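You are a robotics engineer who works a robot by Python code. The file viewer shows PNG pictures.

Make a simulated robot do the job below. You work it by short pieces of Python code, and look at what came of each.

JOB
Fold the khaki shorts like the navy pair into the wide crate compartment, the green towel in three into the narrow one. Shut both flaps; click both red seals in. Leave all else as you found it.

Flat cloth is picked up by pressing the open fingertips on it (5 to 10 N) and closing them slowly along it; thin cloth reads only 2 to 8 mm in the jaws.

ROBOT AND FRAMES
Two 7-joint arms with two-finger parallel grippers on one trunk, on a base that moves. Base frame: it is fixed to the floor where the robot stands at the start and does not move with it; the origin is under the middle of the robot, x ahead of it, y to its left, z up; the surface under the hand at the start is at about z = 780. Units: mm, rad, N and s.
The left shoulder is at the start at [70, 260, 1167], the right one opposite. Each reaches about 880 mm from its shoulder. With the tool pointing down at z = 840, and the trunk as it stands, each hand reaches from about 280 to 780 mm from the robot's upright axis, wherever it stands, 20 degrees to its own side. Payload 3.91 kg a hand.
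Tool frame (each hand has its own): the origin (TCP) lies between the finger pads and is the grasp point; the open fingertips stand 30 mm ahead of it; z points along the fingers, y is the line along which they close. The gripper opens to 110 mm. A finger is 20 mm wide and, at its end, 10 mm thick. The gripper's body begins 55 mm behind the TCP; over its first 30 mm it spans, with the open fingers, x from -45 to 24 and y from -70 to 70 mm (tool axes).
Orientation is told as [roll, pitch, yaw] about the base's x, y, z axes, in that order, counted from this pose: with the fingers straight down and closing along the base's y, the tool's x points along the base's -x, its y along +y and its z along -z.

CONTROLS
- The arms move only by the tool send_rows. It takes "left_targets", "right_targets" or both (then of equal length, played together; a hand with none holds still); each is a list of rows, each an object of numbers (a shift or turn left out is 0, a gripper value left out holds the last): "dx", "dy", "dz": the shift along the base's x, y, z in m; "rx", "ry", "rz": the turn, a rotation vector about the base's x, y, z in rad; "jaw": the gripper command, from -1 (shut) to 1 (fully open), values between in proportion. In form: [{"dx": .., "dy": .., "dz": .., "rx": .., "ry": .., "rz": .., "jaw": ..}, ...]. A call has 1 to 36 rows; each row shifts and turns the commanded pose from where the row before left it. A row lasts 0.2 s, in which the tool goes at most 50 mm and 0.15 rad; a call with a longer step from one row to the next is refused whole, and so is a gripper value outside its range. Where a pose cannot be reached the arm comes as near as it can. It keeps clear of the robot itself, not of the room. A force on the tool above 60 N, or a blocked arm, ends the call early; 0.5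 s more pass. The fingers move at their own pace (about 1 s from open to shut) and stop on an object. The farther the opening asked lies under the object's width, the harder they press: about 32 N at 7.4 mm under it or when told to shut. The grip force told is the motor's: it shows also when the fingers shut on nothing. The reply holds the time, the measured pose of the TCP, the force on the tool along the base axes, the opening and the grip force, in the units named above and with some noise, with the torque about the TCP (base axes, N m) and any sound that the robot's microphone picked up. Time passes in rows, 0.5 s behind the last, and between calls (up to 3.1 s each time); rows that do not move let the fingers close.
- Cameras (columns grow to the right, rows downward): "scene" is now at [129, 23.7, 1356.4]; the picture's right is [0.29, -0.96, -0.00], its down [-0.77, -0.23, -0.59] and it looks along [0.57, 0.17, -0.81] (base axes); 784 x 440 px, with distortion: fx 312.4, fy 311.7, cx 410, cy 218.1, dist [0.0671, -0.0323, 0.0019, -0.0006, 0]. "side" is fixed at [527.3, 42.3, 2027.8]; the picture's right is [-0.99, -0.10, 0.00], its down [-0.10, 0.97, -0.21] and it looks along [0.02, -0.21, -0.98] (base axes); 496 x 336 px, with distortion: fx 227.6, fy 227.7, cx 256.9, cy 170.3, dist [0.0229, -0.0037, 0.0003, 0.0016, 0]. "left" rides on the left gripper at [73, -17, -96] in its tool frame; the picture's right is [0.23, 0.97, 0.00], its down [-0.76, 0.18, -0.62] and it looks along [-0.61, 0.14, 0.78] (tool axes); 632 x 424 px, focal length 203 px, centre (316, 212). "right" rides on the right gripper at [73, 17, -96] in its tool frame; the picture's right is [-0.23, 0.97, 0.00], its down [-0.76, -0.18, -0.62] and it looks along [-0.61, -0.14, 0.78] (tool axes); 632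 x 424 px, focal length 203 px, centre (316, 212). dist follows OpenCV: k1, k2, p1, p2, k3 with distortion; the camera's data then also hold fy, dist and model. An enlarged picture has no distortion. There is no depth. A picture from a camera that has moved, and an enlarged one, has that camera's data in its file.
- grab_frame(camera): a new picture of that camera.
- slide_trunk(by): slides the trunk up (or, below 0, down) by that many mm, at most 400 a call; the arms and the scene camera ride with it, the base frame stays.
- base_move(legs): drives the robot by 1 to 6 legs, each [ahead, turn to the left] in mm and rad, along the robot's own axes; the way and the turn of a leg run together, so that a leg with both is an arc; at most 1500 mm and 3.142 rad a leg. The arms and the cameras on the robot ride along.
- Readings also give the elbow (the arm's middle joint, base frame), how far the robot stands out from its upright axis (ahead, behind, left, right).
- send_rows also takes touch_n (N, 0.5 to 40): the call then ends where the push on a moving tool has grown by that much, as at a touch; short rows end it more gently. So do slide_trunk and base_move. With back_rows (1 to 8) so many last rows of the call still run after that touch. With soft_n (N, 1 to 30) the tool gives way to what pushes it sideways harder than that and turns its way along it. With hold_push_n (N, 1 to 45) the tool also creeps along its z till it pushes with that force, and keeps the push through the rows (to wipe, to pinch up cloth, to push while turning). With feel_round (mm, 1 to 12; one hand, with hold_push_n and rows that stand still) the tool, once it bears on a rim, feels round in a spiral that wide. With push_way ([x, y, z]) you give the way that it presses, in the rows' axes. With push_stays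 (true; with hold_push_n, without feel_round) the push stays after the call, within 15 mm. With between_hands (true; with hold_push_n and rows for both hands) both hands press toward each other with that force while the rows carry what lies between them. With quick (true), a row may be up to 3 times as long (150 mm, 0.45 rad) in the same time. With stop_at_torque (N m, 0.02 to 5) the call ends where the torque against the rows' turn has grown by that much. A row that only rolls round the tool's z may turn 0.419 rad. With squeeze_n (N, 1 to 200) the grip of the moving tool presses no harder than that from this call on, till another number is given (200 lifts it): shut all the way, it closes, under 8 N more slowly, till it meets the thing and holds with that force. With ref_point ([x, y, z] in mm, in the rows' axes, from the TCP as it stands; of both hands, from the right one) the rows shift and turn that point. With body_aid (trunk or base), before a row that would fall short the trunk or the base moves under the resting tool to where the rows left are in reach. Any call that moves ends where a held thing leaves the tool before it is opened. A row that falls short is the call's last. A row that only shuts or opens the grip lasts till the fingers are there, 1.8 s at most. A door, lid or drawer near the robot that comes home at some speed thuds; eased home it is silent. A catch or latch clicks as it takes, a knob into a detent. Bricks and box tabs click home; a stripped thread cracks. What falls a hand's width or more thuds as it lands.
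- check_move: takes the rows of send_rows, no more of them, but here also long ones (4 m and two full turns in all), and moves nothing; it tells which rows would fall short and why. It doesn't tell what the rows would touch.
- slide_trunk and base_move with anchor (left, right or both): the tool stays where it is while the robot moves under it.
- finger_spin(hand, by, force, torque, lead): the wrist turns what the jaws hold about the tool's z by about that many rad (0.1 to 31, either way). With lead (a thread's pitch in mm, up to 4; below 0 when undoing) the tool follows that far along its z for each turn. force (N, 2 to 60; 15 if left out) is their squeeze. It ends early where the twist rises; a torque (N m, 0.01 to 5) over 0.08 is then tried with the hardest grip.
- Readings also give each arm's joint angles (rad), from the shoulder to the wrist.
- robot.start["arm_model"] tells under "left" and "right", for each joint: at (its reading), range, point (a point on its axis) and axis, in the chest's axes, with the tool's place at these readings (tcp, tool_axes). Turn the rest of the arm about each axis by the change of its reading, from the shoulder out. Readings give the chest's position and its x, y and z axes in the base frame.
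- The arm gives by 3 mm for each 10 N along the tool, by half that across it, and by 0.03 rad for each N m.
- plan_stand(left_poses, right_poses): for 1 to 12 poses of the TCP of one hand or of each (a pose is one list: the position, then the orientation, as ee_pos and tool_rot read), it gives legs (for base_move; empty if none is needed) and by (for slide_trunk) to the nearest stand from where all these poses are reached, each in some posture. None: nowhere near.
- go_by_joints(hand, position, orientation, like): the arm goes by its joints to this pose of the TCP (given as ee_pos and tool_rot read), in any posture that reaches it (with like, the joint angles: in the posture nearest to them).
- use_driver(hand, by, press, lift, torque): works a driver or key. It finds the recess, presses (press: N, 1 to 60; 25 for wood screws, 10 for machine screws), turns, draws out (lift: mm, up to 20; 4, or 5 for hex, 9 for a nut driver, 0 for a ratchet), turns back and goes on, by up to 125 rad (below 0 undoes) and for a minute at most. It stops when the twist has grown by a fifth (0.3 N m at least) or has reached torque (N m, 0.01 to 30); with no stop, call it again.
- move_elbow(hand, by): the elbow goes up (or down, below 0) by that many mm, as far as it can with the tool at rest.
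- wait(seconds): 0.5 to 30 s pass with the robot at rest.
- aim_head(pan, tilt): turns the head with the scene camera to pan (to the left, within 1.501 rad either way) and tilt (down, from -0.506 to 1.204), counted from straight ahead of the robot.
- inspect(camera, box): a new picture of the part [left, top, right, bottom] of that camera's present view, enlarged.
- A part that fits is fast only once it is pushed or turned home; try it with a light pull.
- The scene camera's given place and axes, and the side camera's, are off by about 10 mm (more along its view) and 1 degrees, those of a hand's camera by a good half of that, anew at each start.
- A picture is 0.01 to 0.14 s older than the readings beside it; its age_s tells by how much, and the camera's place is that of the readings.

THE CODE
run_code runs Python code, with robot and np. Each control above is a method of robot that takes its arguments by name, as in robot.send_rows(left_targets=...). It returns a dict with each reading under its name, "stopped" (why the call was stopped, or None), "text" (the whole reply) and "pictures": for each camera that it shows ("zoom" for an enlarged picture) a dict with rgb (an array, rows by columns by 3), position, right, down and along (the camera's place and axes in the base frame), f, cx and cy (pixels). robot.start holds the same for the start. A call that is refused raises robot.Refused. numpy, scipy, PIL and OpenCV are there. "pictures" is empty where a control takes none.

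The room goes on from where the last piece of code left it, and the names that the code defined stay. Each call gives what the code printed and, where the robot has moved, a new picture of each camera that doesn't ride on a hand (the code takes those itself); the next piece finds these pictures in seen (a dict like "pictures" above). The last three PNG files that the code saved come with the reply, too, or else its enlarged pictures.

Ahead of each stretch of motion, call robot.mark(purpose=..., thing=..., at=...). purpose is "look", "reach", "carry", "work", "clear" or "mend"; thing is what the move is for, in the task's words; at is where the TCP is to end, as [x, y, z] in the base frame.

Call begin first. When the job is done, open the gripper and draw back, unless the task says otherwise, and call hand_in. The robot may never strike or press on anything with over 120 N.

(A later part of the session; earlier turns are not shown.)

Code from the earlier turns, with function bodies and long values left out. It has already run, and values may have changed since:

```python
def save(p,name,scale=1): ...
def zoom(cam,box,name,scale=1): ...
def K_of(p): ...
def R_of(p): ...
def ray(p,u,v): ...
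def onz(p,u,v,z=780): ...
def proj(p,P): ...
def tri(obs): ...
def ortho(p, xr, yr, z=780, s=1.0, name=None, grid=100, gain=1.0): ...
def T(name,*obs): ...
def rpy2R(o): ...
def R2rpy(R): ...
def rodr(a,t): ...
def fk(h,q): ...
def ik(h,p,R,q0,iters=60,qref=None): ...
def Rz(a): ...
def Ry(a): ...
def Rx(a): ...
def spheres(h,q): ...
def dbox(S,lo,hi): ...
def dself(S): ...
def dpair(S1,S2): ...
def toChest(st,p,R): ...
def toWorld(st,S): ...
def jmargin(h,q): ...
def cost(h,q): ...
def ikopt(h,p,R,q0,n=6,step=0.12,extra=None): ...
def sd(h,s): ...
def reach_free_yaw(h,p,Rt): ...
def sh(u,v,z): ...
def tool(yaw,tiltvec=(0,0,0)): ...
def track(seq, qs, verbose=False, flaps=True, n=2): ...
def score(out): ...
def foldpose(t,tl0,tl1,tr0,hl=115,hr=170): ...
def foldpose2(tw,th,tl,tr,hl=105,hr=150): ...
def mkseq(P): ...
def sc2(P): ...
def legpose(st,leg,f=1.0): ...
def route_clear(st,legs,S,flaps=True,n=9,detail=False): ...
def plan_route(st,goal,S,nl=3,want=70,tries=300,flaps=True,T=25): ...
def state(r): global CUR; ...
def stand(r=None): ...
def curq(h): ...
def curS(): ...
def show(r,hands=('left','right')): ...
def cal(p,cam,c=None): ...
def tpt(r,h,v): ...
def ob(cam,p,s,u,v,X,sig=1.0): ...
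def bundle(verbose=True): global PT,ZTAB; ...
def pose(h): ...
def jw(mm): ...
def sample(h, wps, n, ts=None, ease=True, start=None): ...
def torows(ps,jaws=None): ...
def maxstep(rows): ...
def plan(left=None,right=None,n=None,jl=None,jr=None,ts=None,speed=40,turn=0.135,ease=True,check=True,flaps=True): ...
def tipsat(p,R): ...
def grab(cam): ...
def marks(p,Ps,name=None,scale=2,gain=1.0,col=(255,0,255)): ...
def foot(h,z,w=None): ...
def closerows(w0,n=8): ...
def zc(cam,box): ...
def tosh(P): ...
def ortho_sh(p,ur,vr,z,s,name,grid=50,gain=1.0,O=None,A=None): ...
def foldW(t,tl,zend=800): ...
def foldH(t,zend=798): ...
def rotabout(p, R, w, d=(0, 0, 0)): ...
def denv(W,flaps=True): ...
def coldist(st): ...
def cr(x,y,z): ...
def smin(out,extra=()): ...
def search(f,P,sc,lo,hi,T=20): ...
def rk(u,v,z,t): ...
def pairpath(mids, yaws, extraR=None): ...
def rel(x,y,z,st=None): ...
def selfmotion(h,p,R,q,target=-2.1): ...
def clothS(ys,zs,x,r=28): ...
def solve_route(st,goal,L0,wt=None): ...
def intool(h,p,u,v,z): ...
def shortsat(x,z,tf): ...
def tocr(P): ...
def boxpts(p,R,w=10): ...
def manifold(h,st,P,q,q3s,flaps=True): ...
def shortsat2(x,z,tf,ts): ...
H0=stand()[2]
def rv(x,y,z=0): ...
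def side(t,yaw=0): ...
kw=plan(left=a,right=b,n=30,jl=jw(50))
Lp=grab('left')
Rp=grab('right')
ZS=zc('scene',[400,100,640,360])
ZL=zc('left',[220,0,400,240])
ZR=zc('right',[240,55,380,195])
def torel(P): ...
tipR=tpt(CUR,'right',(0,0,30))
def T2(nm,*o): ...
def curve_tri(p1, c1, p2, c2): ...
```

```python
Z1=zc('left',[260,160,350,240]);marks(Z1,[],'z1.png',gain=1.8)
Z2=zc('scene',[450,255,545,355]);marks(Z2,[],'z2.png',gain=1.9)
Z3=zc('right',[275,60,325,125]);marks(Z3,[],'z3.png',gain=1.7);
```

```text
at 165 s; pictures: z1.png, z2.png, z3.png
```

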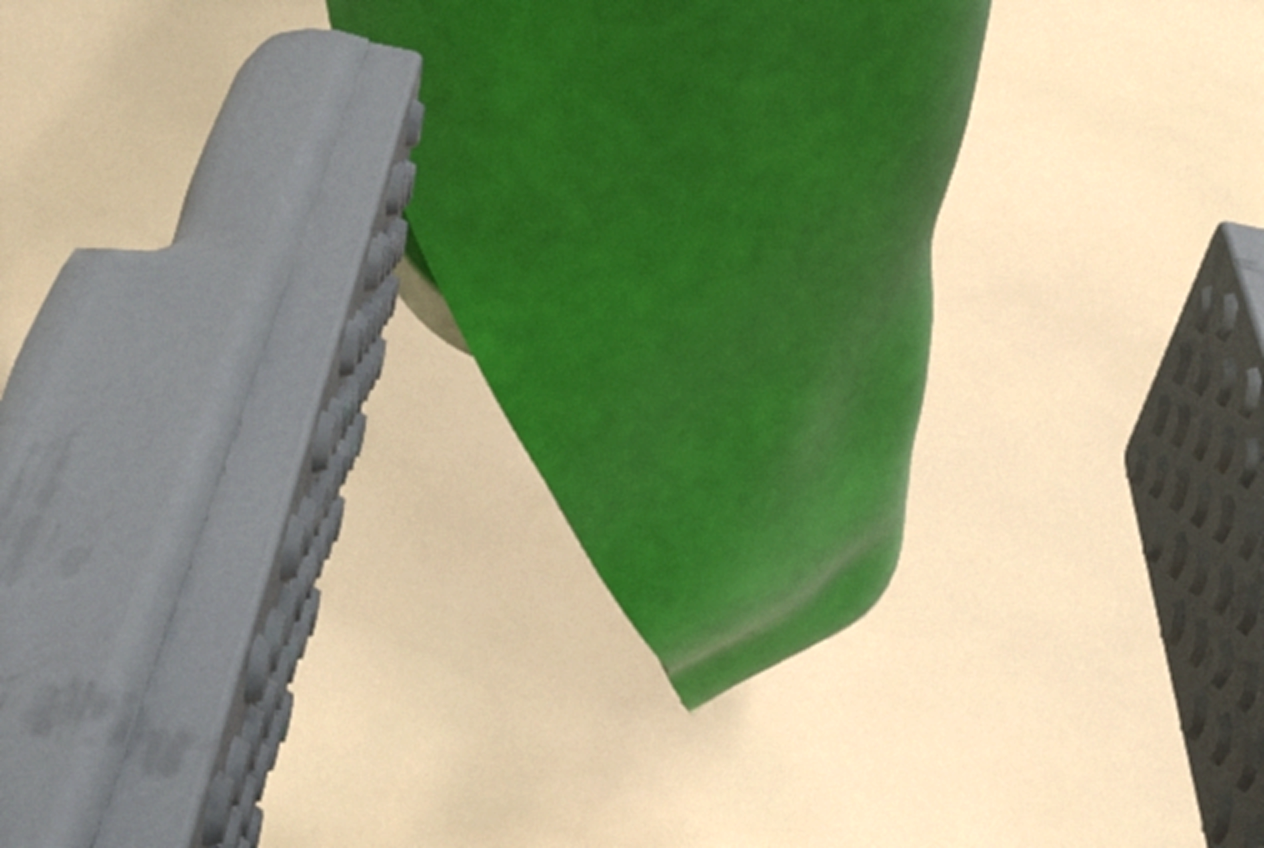

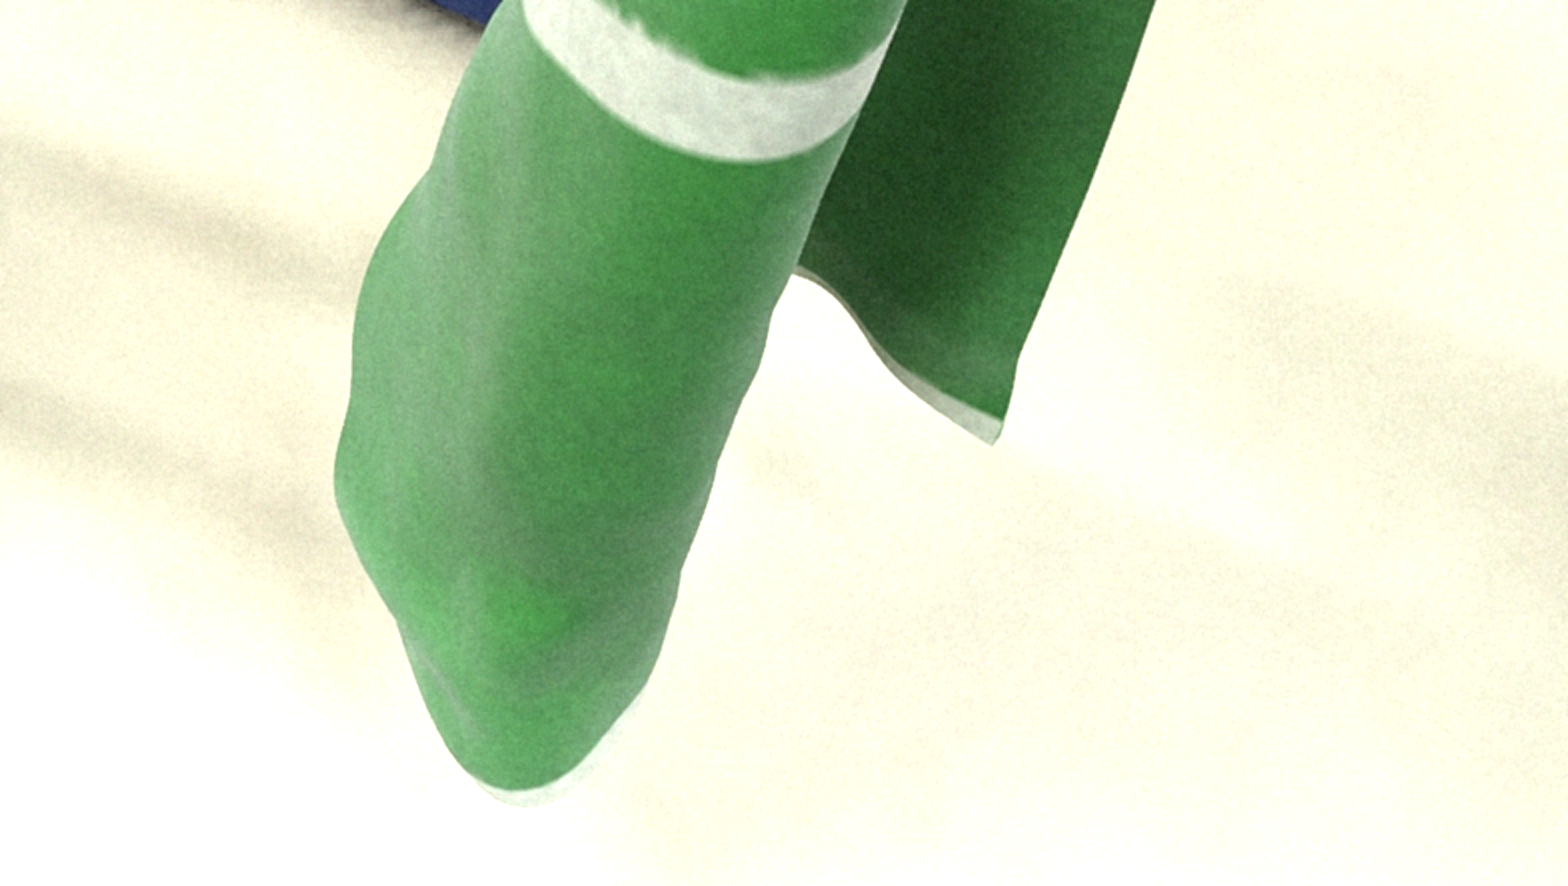

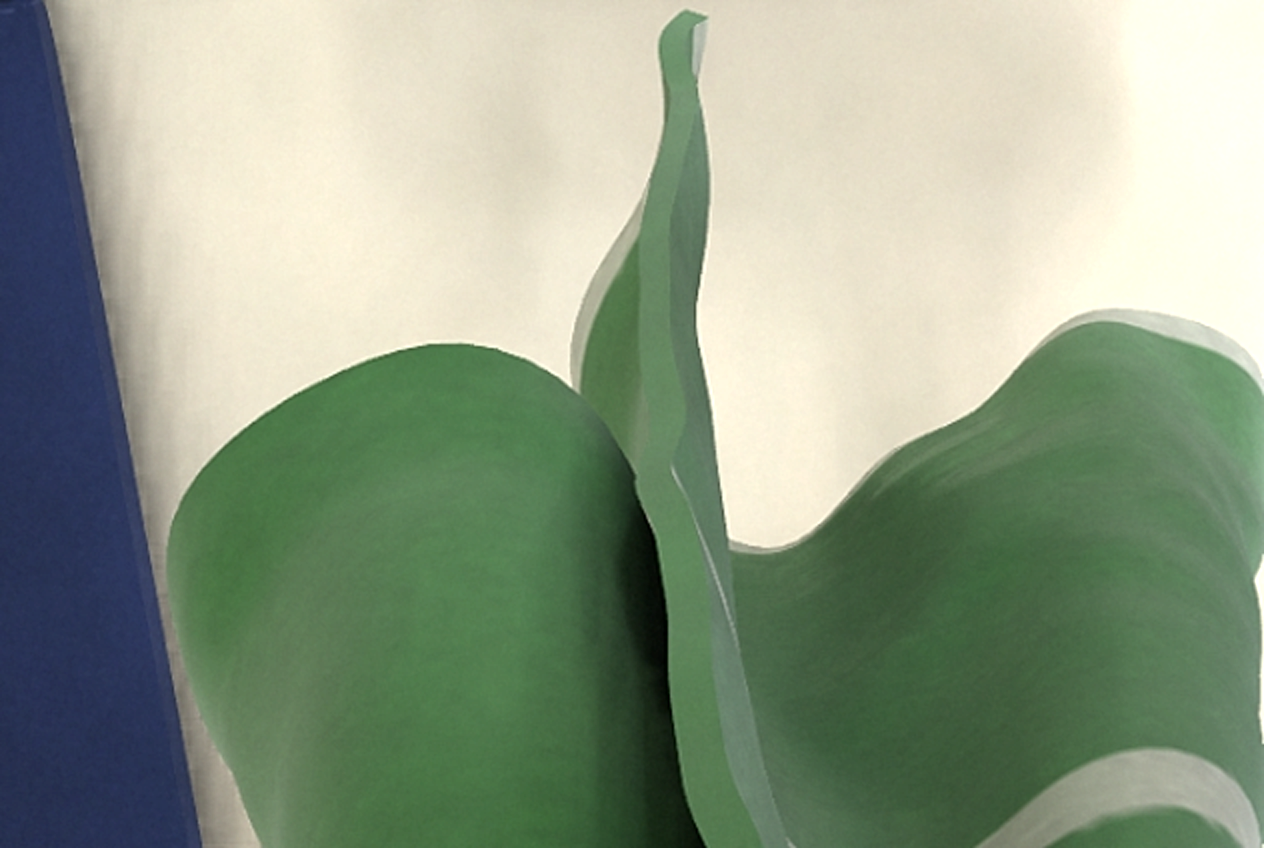

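```python
pl,Rl=pose('left');pr,Rr=pose('right')
b=[(pr+[0,0,5*k],Rz(np.pi*k/3)@Rr) for k in (1,2,3)]
a=[(rel(428,205,1075),side(1.48)),(rel(424,170,1010),side(1.45)),(rel(420,125,975),side(1.42))]
kw=plan(left=a,right=b,n=30)
robot.mark(purpose='reach',thing='green towel, second corner',at=rel(419,0,965).tolist())
r=show(robot.send_rows(**kw))
```

```text
rows 30 step [10.8, 0.14]  | left err0 jm0.61 self105 table 157 | right err0 jm0.34 self39 wall 387 pair 369
  check: every row is in reach
t 171.4 stopped: None stand [148.2, 799.0, 0.223, 1400.7] odo [145.4, 797.2, 0.223]
  left [529.6, 1014.2, 975.1] [0.021, 1.421, 1.813] F [-0.2, 0.2, -0.2] w 50.3 g 0.1 q [0.86, 0.784, -1.805, 1.573, 0.087, 0.681, -2.377]
  right [595.3, 819.0, 1434.3] [0.0, 0.003, -1.347] F [-0.3, -0.3, -0.7] w 3.3 g 31.8 q [2.644, 0.134, -2.138, 1.796, -0.922, 0.949, -1.466]
   left joints allow a turn about the tool's z of : [0.873, -5.934]
   right joints allow a turn about the tool's z of : [4.538, -1.745]
at 172 s; pictures: scene, side
```

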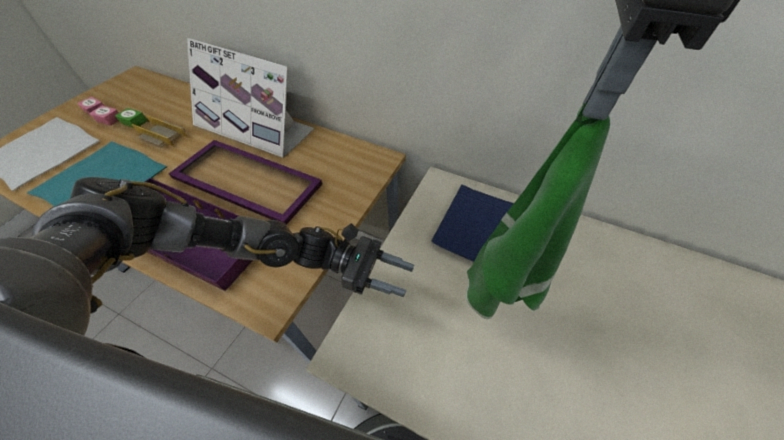

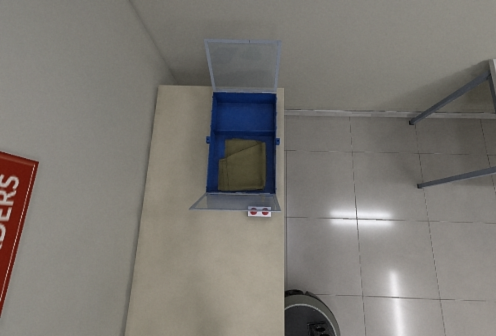

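```python
ZS=zc('scene',[380,150,620,400]);marks(ZS,[],'z1.png',gain=1.7)
Lp=grab('left');Rp=grab('right');marks(Lp,[],'z2.png',gain=1.6)
ZR=zc('right',[240,55,380,195]);marks(ZR,[],'z3.png',gain=1.6);
```

```text
at 173 s; pictures: z1.png, z2.png, z3.png
```

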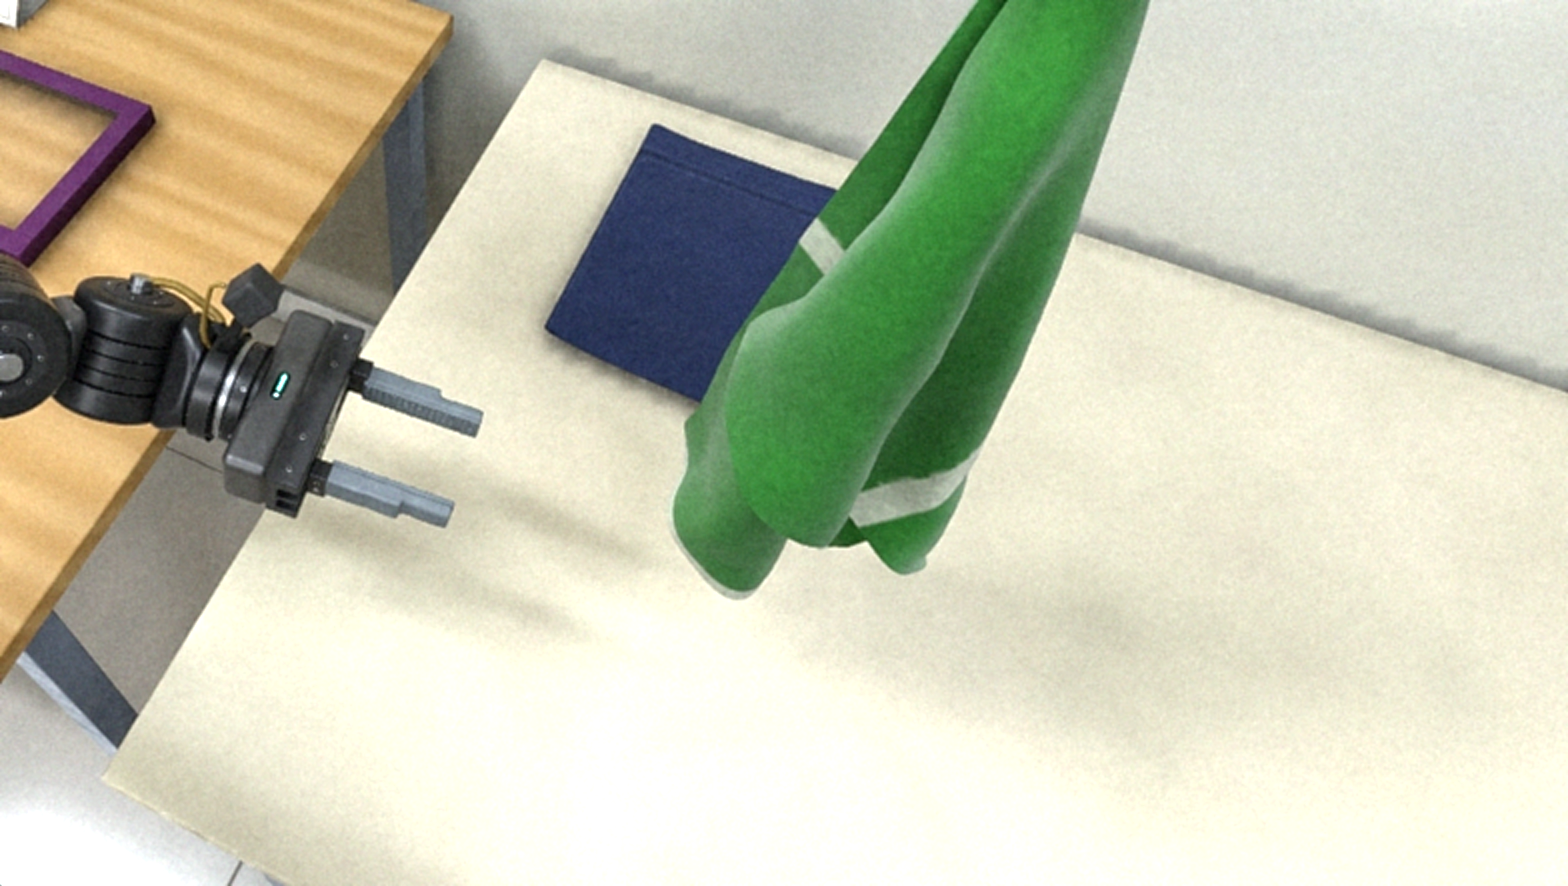

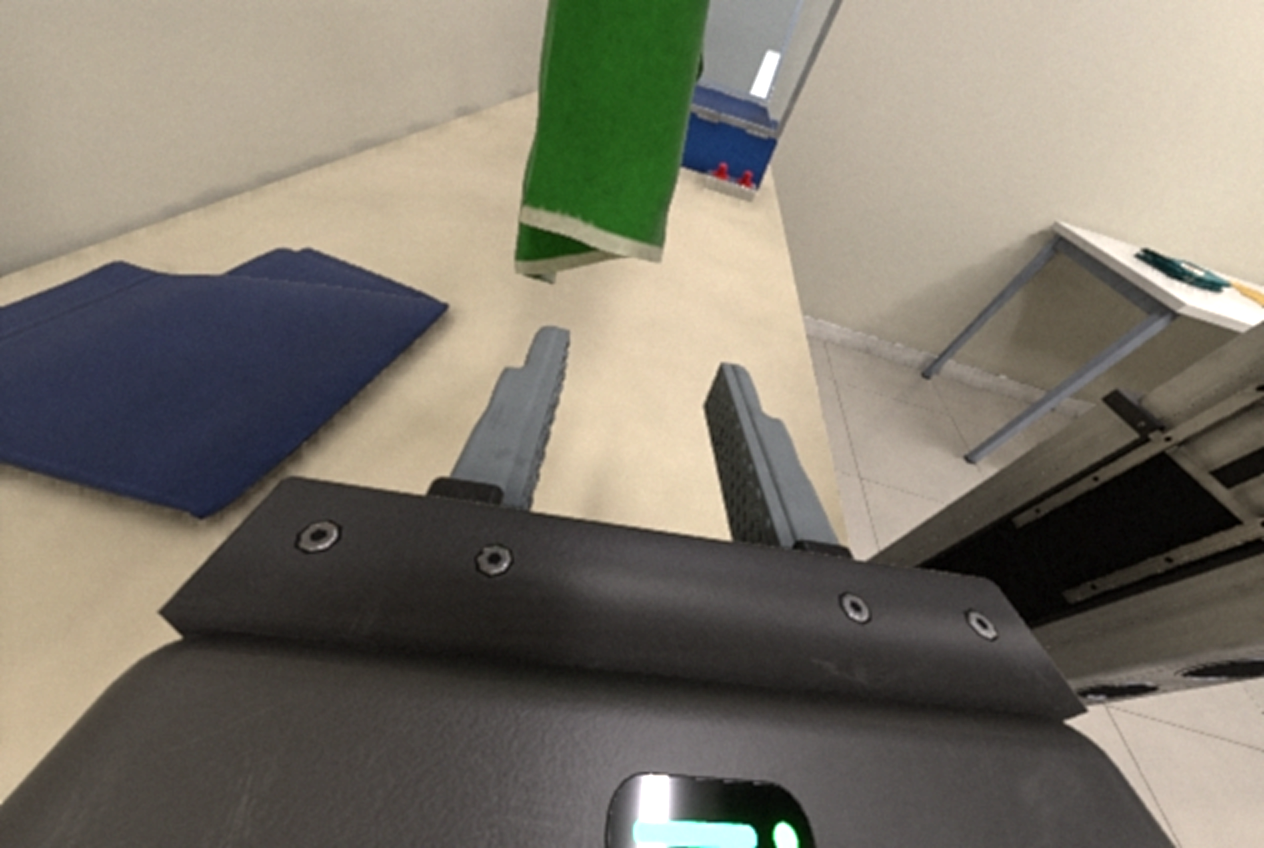

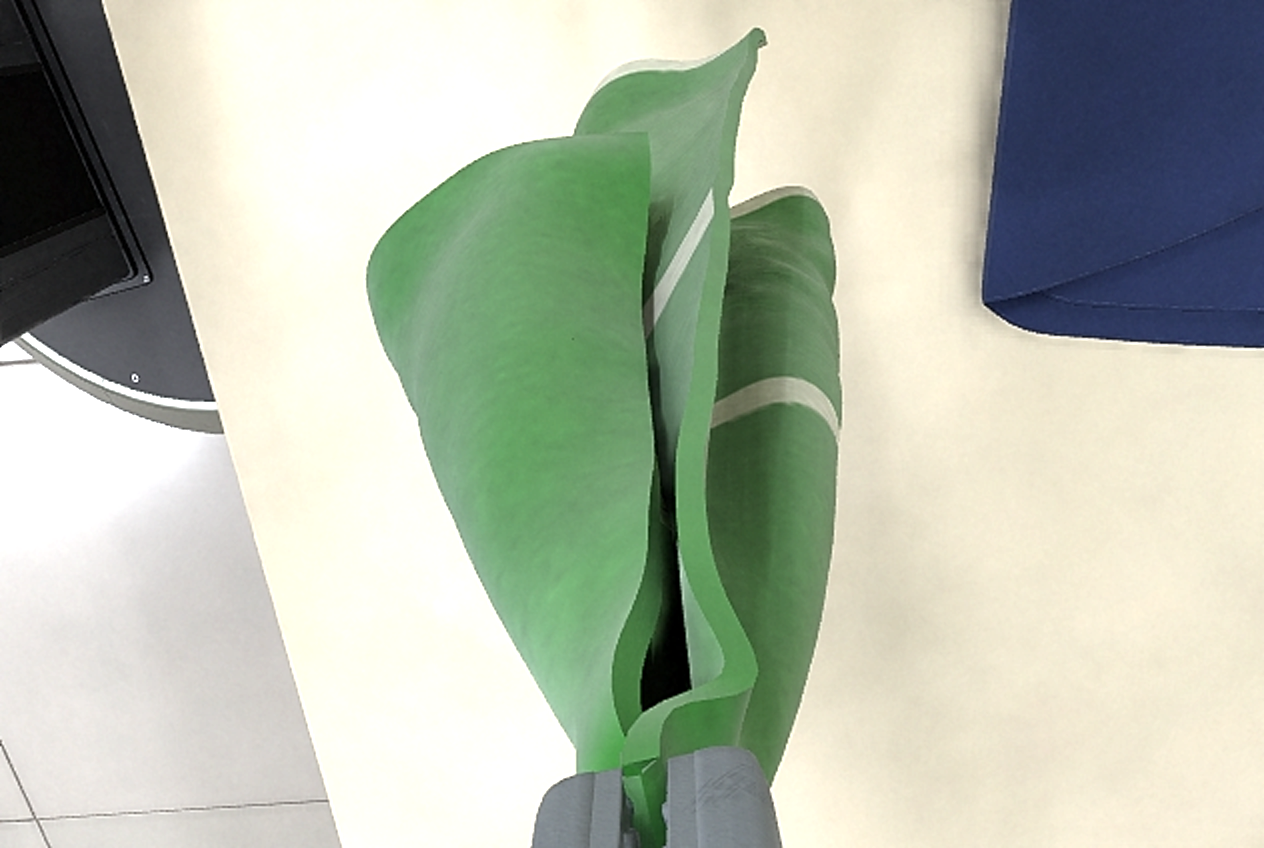

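```python
ZS2=zc('scene',[440,190,560,330]);marks(ZS2,[],'z1.png',gain=1.9)
Lp2=grab('left');marks(Lp2,[],'z2.png',gain=1.6)
ZR2=zc('right',[240,55,380,195]);marks(ZR2,[],'z3.png',gain=1.6);
print(np.abs(ZR2['rgb'].astype(int)-ZR['rgb']).mean())
```

```text
4.962111147599713
at 173 s; pictures: z1.png, z2.png, z3.png
```

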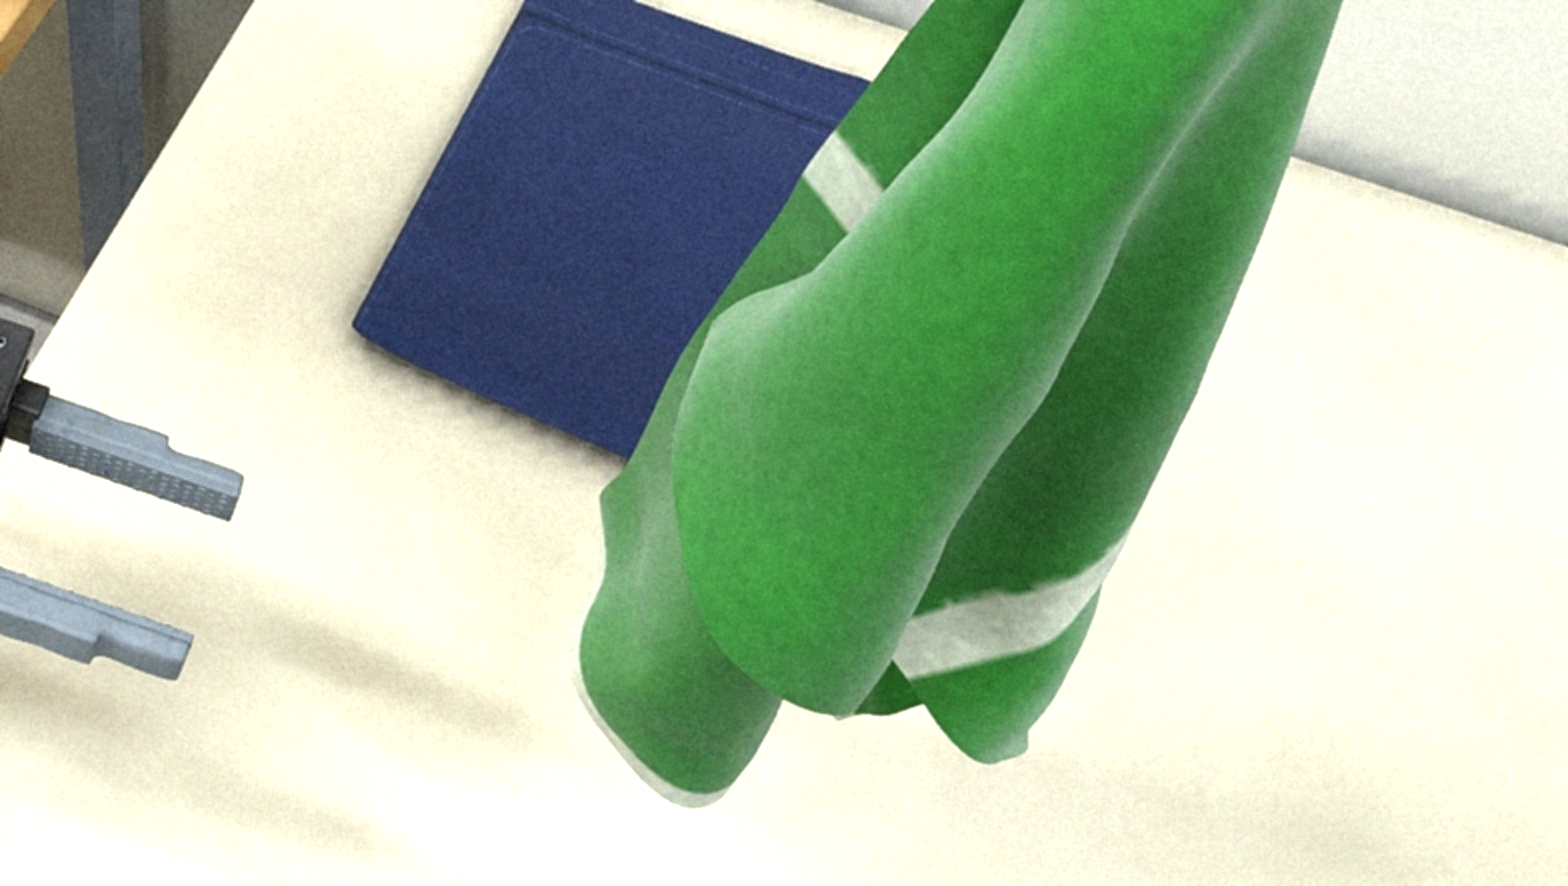

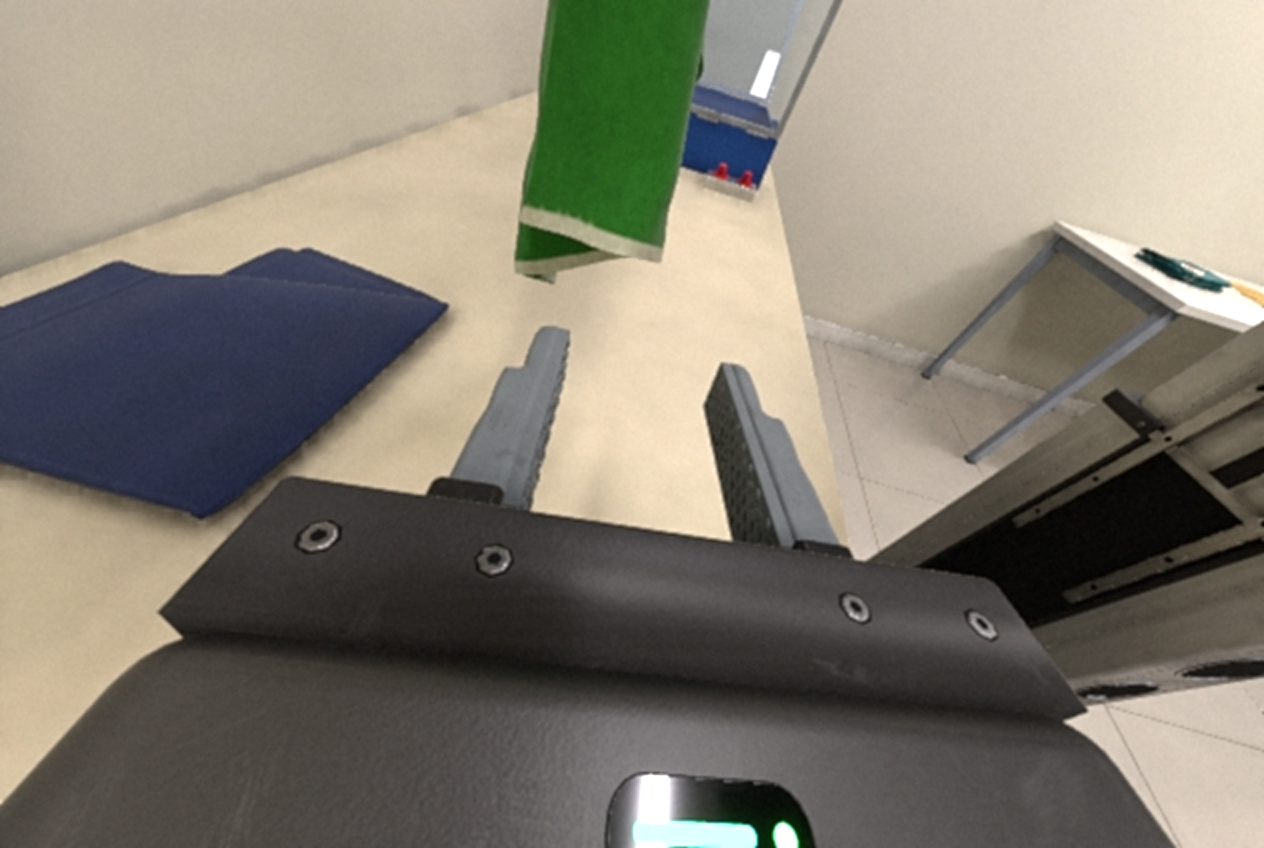

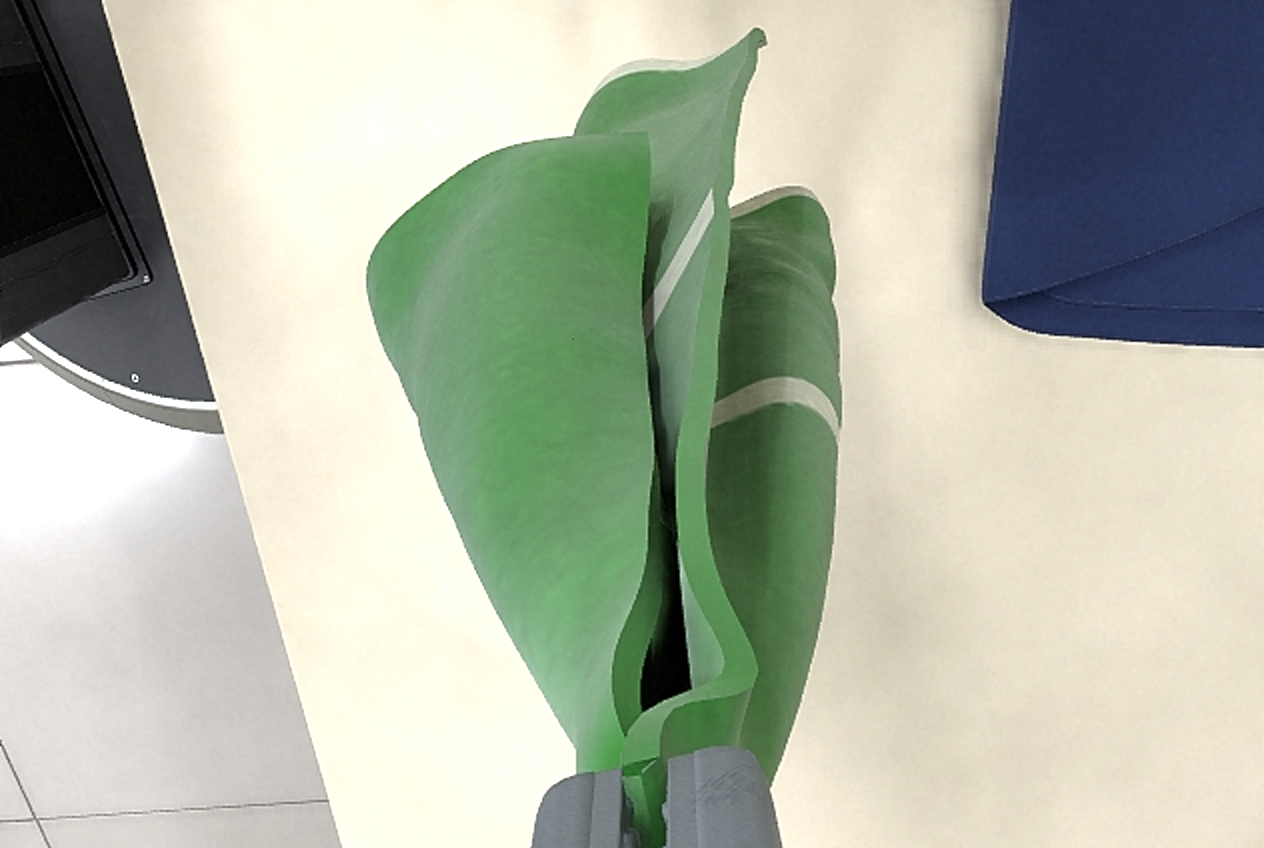

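```python
tipR=tpt(CUR,'right',(0,0,30)); print('tip',torel(tipR))
H=T2('H',(ZS2,714,322),(ZR2,649,132))
G=T2('G',(ZR2,763,38),(Lp2,520,220))
T2('stripe edge',(ZS2,820,155),(ZR2,714,200))
print('H lobe bottom');curve_tri(ZR2,[(620,132),(590,134),(560,137),(500,147),(440,182),(380,240),(367,290)],ZS2,[(714,322),(690,380),(675,440),(674,500),(685,570),(710,640),(760,690),(830,715),(860,700)])
print('short edge');curve_tri(ZS2,[(760,290),(810,270),(860,215),(940,130),(1020,10)],ZR2,[(649,132),(650,200),(643,300),(648,400),(653,480),(645,560),(620,640)])
print('G bottom');curve_tri(Lp2,[(540,226),(570,236),(600,247),(630,257),(660,262)],ZR2,[(763,38),(720,55),(680,60),(640,62),(610,75),(590,100),(575,132)])
print('long edge');curve_tri(ZS2,[(603,495),(640,440),(680,360),(730,280),(770,220)],ZR2,[(763,38),(745,80),(735,130),(728,190),(718,260),(705,350),(692,450)])
```

```text
tip [ 440.4  -79.4 1404.3]
H [ 446.8  -32.3 1143.8] [0.8 0.8] from tip 265
G [488.9 -28.8 959.3] [0.2 0.2] from tip 450
stripe edge [ 459.8  -43.3 1204.2] [0.5 0.5] from tip 204
H lobe bottom
(620, 132) [([440.0, -31.0, 1153.0], [714.0, 322.0], 256), ([436.0, -37.0, 1070.0], [674.0, 496.0], 337)]
(590, 134) [([433.0, -29.0, 1157.0], [708.0, 336.0], 252), ([428.0, -34.0, 1092.0], [674.0, 479.0], 316)]
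(560, 137) [([425.0, -28.0, 1160.0], [701.0, 352.0], 250), ([421.0, -31.0, 1111.0], [675.0, 465.0], 298)]
(500, 147) [([412.0, -26.0, 1174.0], [697.0, 364.0], 238), ([407.0, -28.0, 1138.0], [675.0, 455.0], 273)]
(440, 182) [([402.0, -26.0, 1207.0], [714.0, 322.0], 208), ([389.0, -33.0, 1134.0], [679.0, 529.0], 279)]
(380, 240) [([367.0, -42.0, 1132.0], [703.0, 619.0], 284)]
(367, 290) [([358.0, -54.0, 1128.0], [741.0, 671.0], 289)]
short edge
(760, 290) [([446.0, -39.0, 1164.0], [650.0, 171.0], 244)]
(810, 270) [([443.0, -48.0, 1180.0], [648.0, 224.0], 227)]
(860, 215) [([442.0, -53.0, 1207.0], [645.0, 269.0], 199)]
(940, 130) [([440.0, -61.0, 1244.0], [645.0, 344.0], 161)]
(1020, 10) [([441.0, -65.0, 1284.0], [649.0, 418.0], 121)]
G bottom
(540, 226) [([478.0, -30.0, 958.0], [733.0, 50.0], 450)]
(570, 236) [([461.0, -29.0, 957.0], [688.0, 59.0], 451)]
(600, 247) [([443.0, -26.0, 956.0], [641.0, 62.0], 451)]
(630, 257) [([425.0, -31.0, 952.0], [598.0, 90.0], 455)]
(660, 262) []
long edge
(603, 495) [([489.0, -26.0, 969.0], [763.0, 38.0], 442)]
(640, 440) [([483.0, -29.0, 1018.0], [758.0, 51.0], 392)]
(680, 360) [([476.0, -31.0, 1079.0], [747.0, 76.0], 330)]
(730, 280) [([470.0, -35.0, 1132.0], [738.0, 114.0], 277)]
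(770, 220) [([467.0, -39.0, 1166.0], [733.0, 147.0], 243)]
at 173 s; pictures: none, as the robot has not moved
```

```python
print('stripe');curve_tri(ZS2,[(835,172),(850,190),(866,208)],ZR2,[(714,200),(690,245),(665,290),(648,325)])
dH=np.array([-0.6,-0.8,0]);cH=np.array([0.8,-0.6,0])
RH=side(np.pi/2,-np.arctan2(0.6,0.8)); print(Rz(-H0)@RH[:,2],Rz(-H0)@RH[:,0])
def st2(s,t,z): p=s*dH+t*cH; return rel(p[0],p[1],z)
a=[tipsat(rel(465,70,1060),side(1.5,-0.35)),tipsat(st2(-275,362,1156),RH)]
kw=plan(left=a,ts=[0.5,1],jl=jw(42),speed=30)
o=track([(stand(),{'left':x}) for x in a+[tipsat(st2(-218,362,1156),RH)]],{h:curq(h) for h in ('left','right')},True,n=3)
r=show(robot.send_rows(**kw))
Lp=grab('left');marks(Lp,[H],'z2.png',gain=1.8)
ZR3=zc('right',[240,35,380,175]);marks(ZR3,[H],'z3.png',gain=1.6);
```

```text
stripe
(835, 172) [([457.0, -47.0, 1203.0], [704.0, 219.0], 205)]
(850, 190) [([453.0, -51.0, 1202.0], [691.0, 243.0], 205)]
(866, 208) [([449.0, -56.0, 1202.0], [677.0, 268.0], 204)]
[-0.6 -0.8  0. ] [-0.  0.  1.]
rows 10 step [27.91, 0.09]  | left err0 jm0.64 self82 table 166 pair 237
  check: every row is in reach
l e0 j7 0.70 self95 table237 q[ 1.1  0.6 -1.8  1.4 -0.1  1.1 -2.3] | r e0 j1 0.32 self37 wall409 q[ 2.6  0.1 -2.1  1.8 -0.9  0.9 -1.5] pair 347
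l e0 j6 0.75 self82 table324 q[ 1.3  0.4 -1.8  1.3 -0.2  1.3 -2.2] | r e0 j1 0.32 self37 wall409 q[ 2.6  0.1 -2.1  1.8 -0.9  0.9 -1.5] pair 237
l e0 j2 0.80 self78 table324 q[ 1.2  0.4 -1.8  1.5 -0.2  1.1 -2.2] | r e0 j1 0.32 self37 wall409 q[ 2.6  0.1 -2.1  1.8 -0.9  0.9 -1.5] pair 199
t 176.4 stopped: None stand [148.0, 799.0, 0.223, 1400.7] odo [145.4, 797.2, 0.223]
  left [603.2, 929.2, 1155.7] [0.232, 1.564, 1.389] F [-0.5, 0.1, -0.4] w 42.5 g 0.1 q [1.285, 0.44, -1.799, 1.353, -0.188, 1.246, -2.18]
  right [595.1, 818.7, 1434.4] [0.0, 0.003, -1.342] F [-0.5, -0.4, -0.8] w 3.3 g 31.7 q [2.644, 0.134, -2.14, 1.798, -0.92, 0.949, -1.473]
   left joints allow a turn about the tool's z of : [1.92, -6.109]
at 176 s; pictures: scene, side, z2.png, z3.png
```

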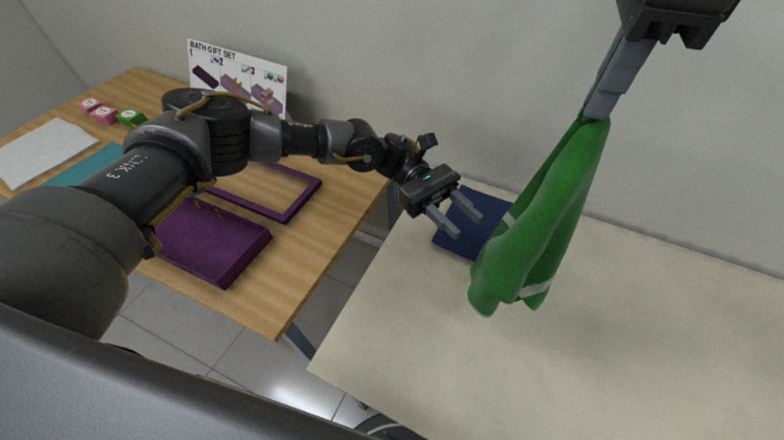

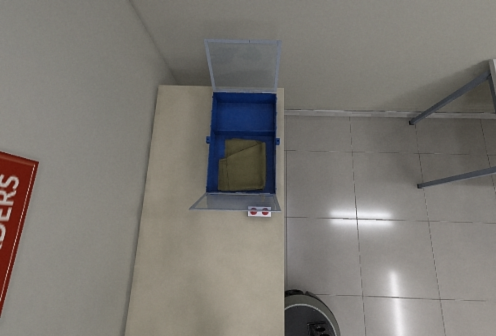

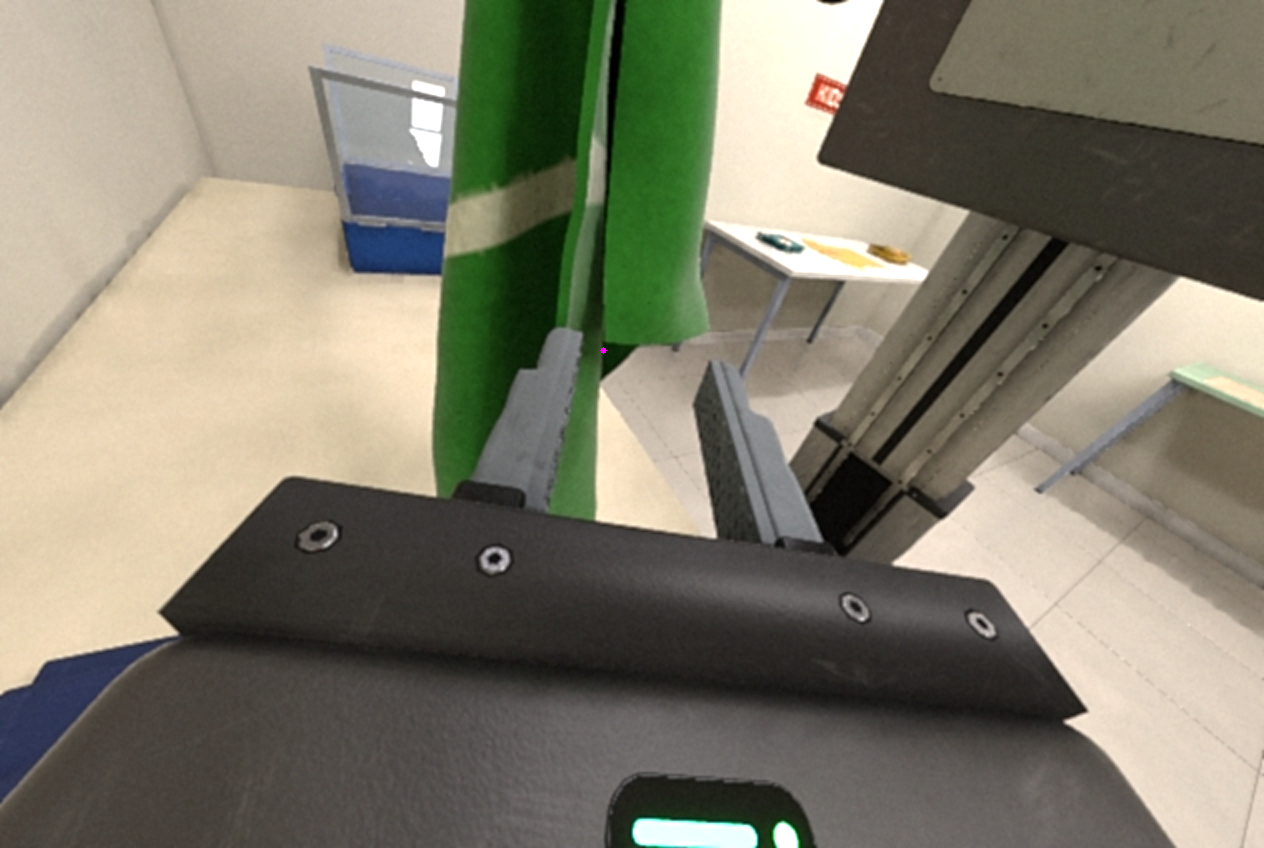

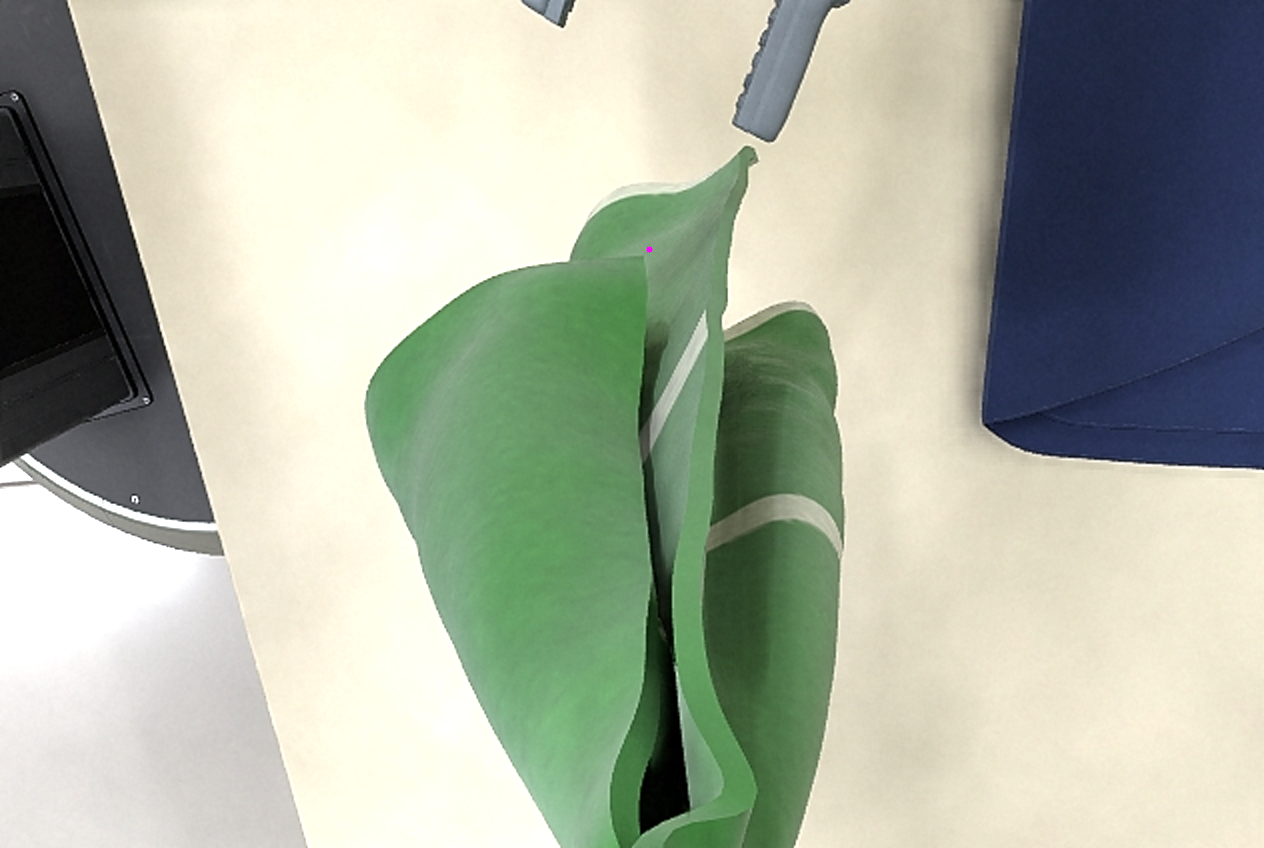

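```python
ZL3=zc('left',[255,110,375,200]);marks(ZL3,[],'z1.png',gain=2.0)
H=T2('H',(Lp,605,341),(ZR3,644,256))
def inT(h,X): P,R=pose(h); return R.T@(np.array(X)-P)
print('H in tool',inT('left',H))
def curve_pts(p1,c1,p2,c2):
    c2=np.array(c2,float); t=np.linspace(0,len(c2)-1,200); C=np.c_[np.interp(t,np.arange(len(c2)),c2[:,0]),np.interp(t,np.arange(len(c2)),c2[:,1])]
    out=[]
    for u,v in c1:
        rs=[tri([(p1,u/2,v/2),(p2,a/2,b/2)]) for a,b in C]; out.append(min(rs,key=lambda r:r[1][0]))
    return out
for X,e in curve_pts(Lp,[(563,320),(566,290),(572,240),(580,190)],ZR3,[(750,150),(735,195),(724,245),(718,310),(705,400)]): print('G edge',inT('left',X),round(e[0],1))
for X,e in curve_pts(Lp,[(604,320),(604,280),(606,230)],ZR3,[(644,256),(648,300),(642,380),(640,450)]): print('H edge',inT('left',X),round(e[0],1))
for X,e in curve_pts(Lp,[(630,343),(660,344),(690,340)],ZR3,[(644,256),(600,260),(560,262),(500,272),(440,305),(380,365)]): print('H bottom',inT('left',X),round(e[0],1))
```

```text
H [ 445.6  -33.3 1147.1] [0. 0.] from tip 261
H in tool [ -8.1 -13.6  64. ]
G edge [  2.1 -31.   54.1] 0.0
G edge [ 12.8 -31.5  56.9] 0.0
G edge [ 29.6 -31.8  60.3] 0.0
G edge [ 45.3 -31.3  61. ] 0.0
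H edge [ -0.4 -15.5  67.1] 0.0
H edge [ 13.9 -18.4  72.5] 0.0
H edge [ 30.4 -21.1  80.5] 0.0
H bottom [-9.8 -2.5 70. ] 0.0
H bottom [-11.4  11.9  78.2] 0.1
H bottom [-13.2  28.4  93. ] 0.1
at 176 s; pictures: z1.png
```

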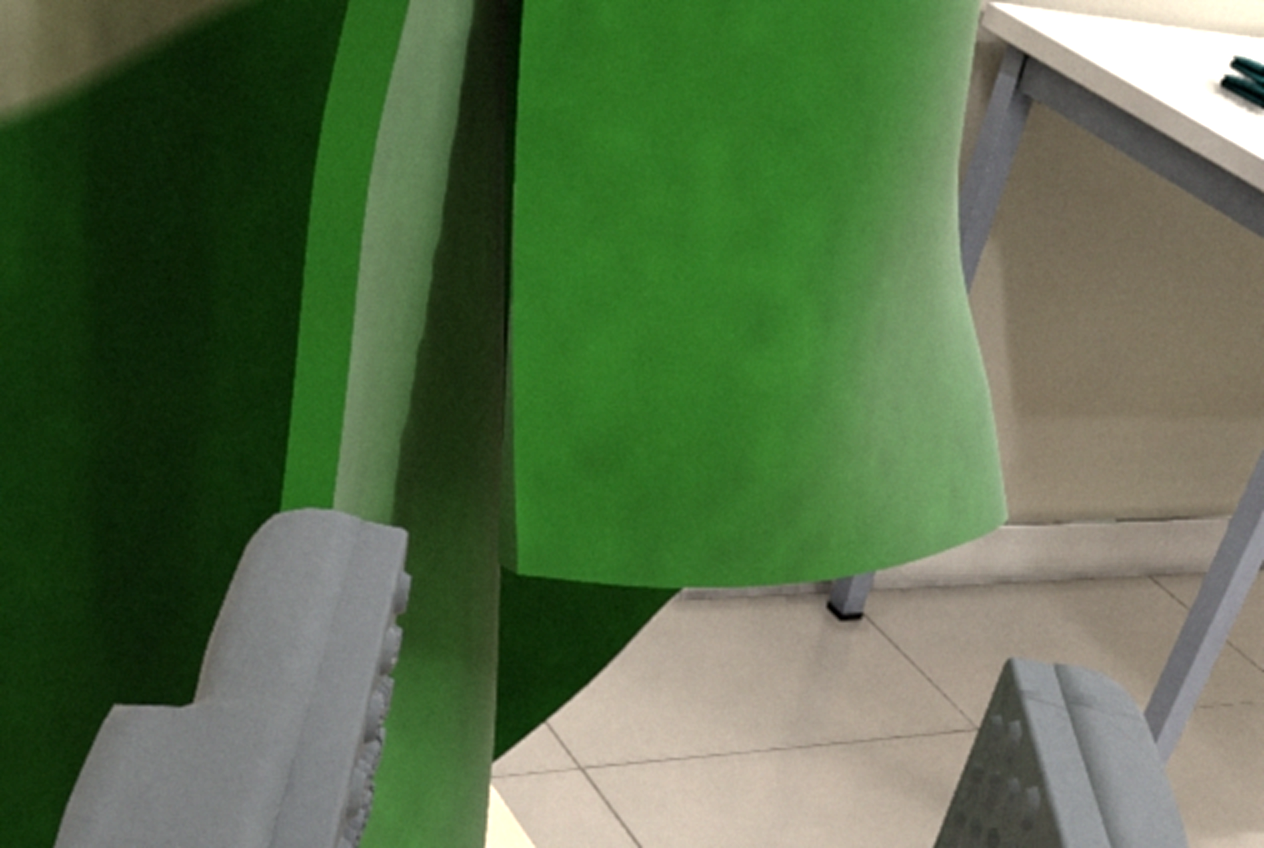

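```python
pl,Rl=pose('left')
def tl(x,y,z): return (pl+Rl@np.array([x,y,z],float),Rl)
a=[tl(2,8.3,18),tl(2,8.3,30),tl(2,0.5,32),tl(2,0.0,58)]
kw=plan(left=a,n=16,ts=[0.22,0.42,0.6,1],jl=jw(50),ease=False)
r=show(robot.send_rows(**kw),('left',))
ZL3=zc('left',[255,110,385,220]);marks(ZL3,[],'z1.png',gain=2.0)
ZR3=zc('right',[240,35,380,175]);marks(ZR3,[],'z3.png',gain=1.6);
```

```text
rows 16 step [6.64, 0.0]  | left err0 jm0.77 self78 table 325 pair 196
  check: every row is in reach
t 179.9 stopped: None stand [148.0, 799.0, 0.223, 1400.7] odo [145.4, 797.2, 0.223]
  left [580.1, 876.0, 1157.4] [0.297, 1.566, 1.452] F [-0.4, 0.7, -0.1] w 50.3 g 0.1 q [1.255, 0.398, -1.773, 1.466, -0.176, 1.086, -2.155]
   left joints allow a turn about the tool's z of : [1.571, -5.76]
at 181 s; pictures: scene, side, z1.png, z3.png
```

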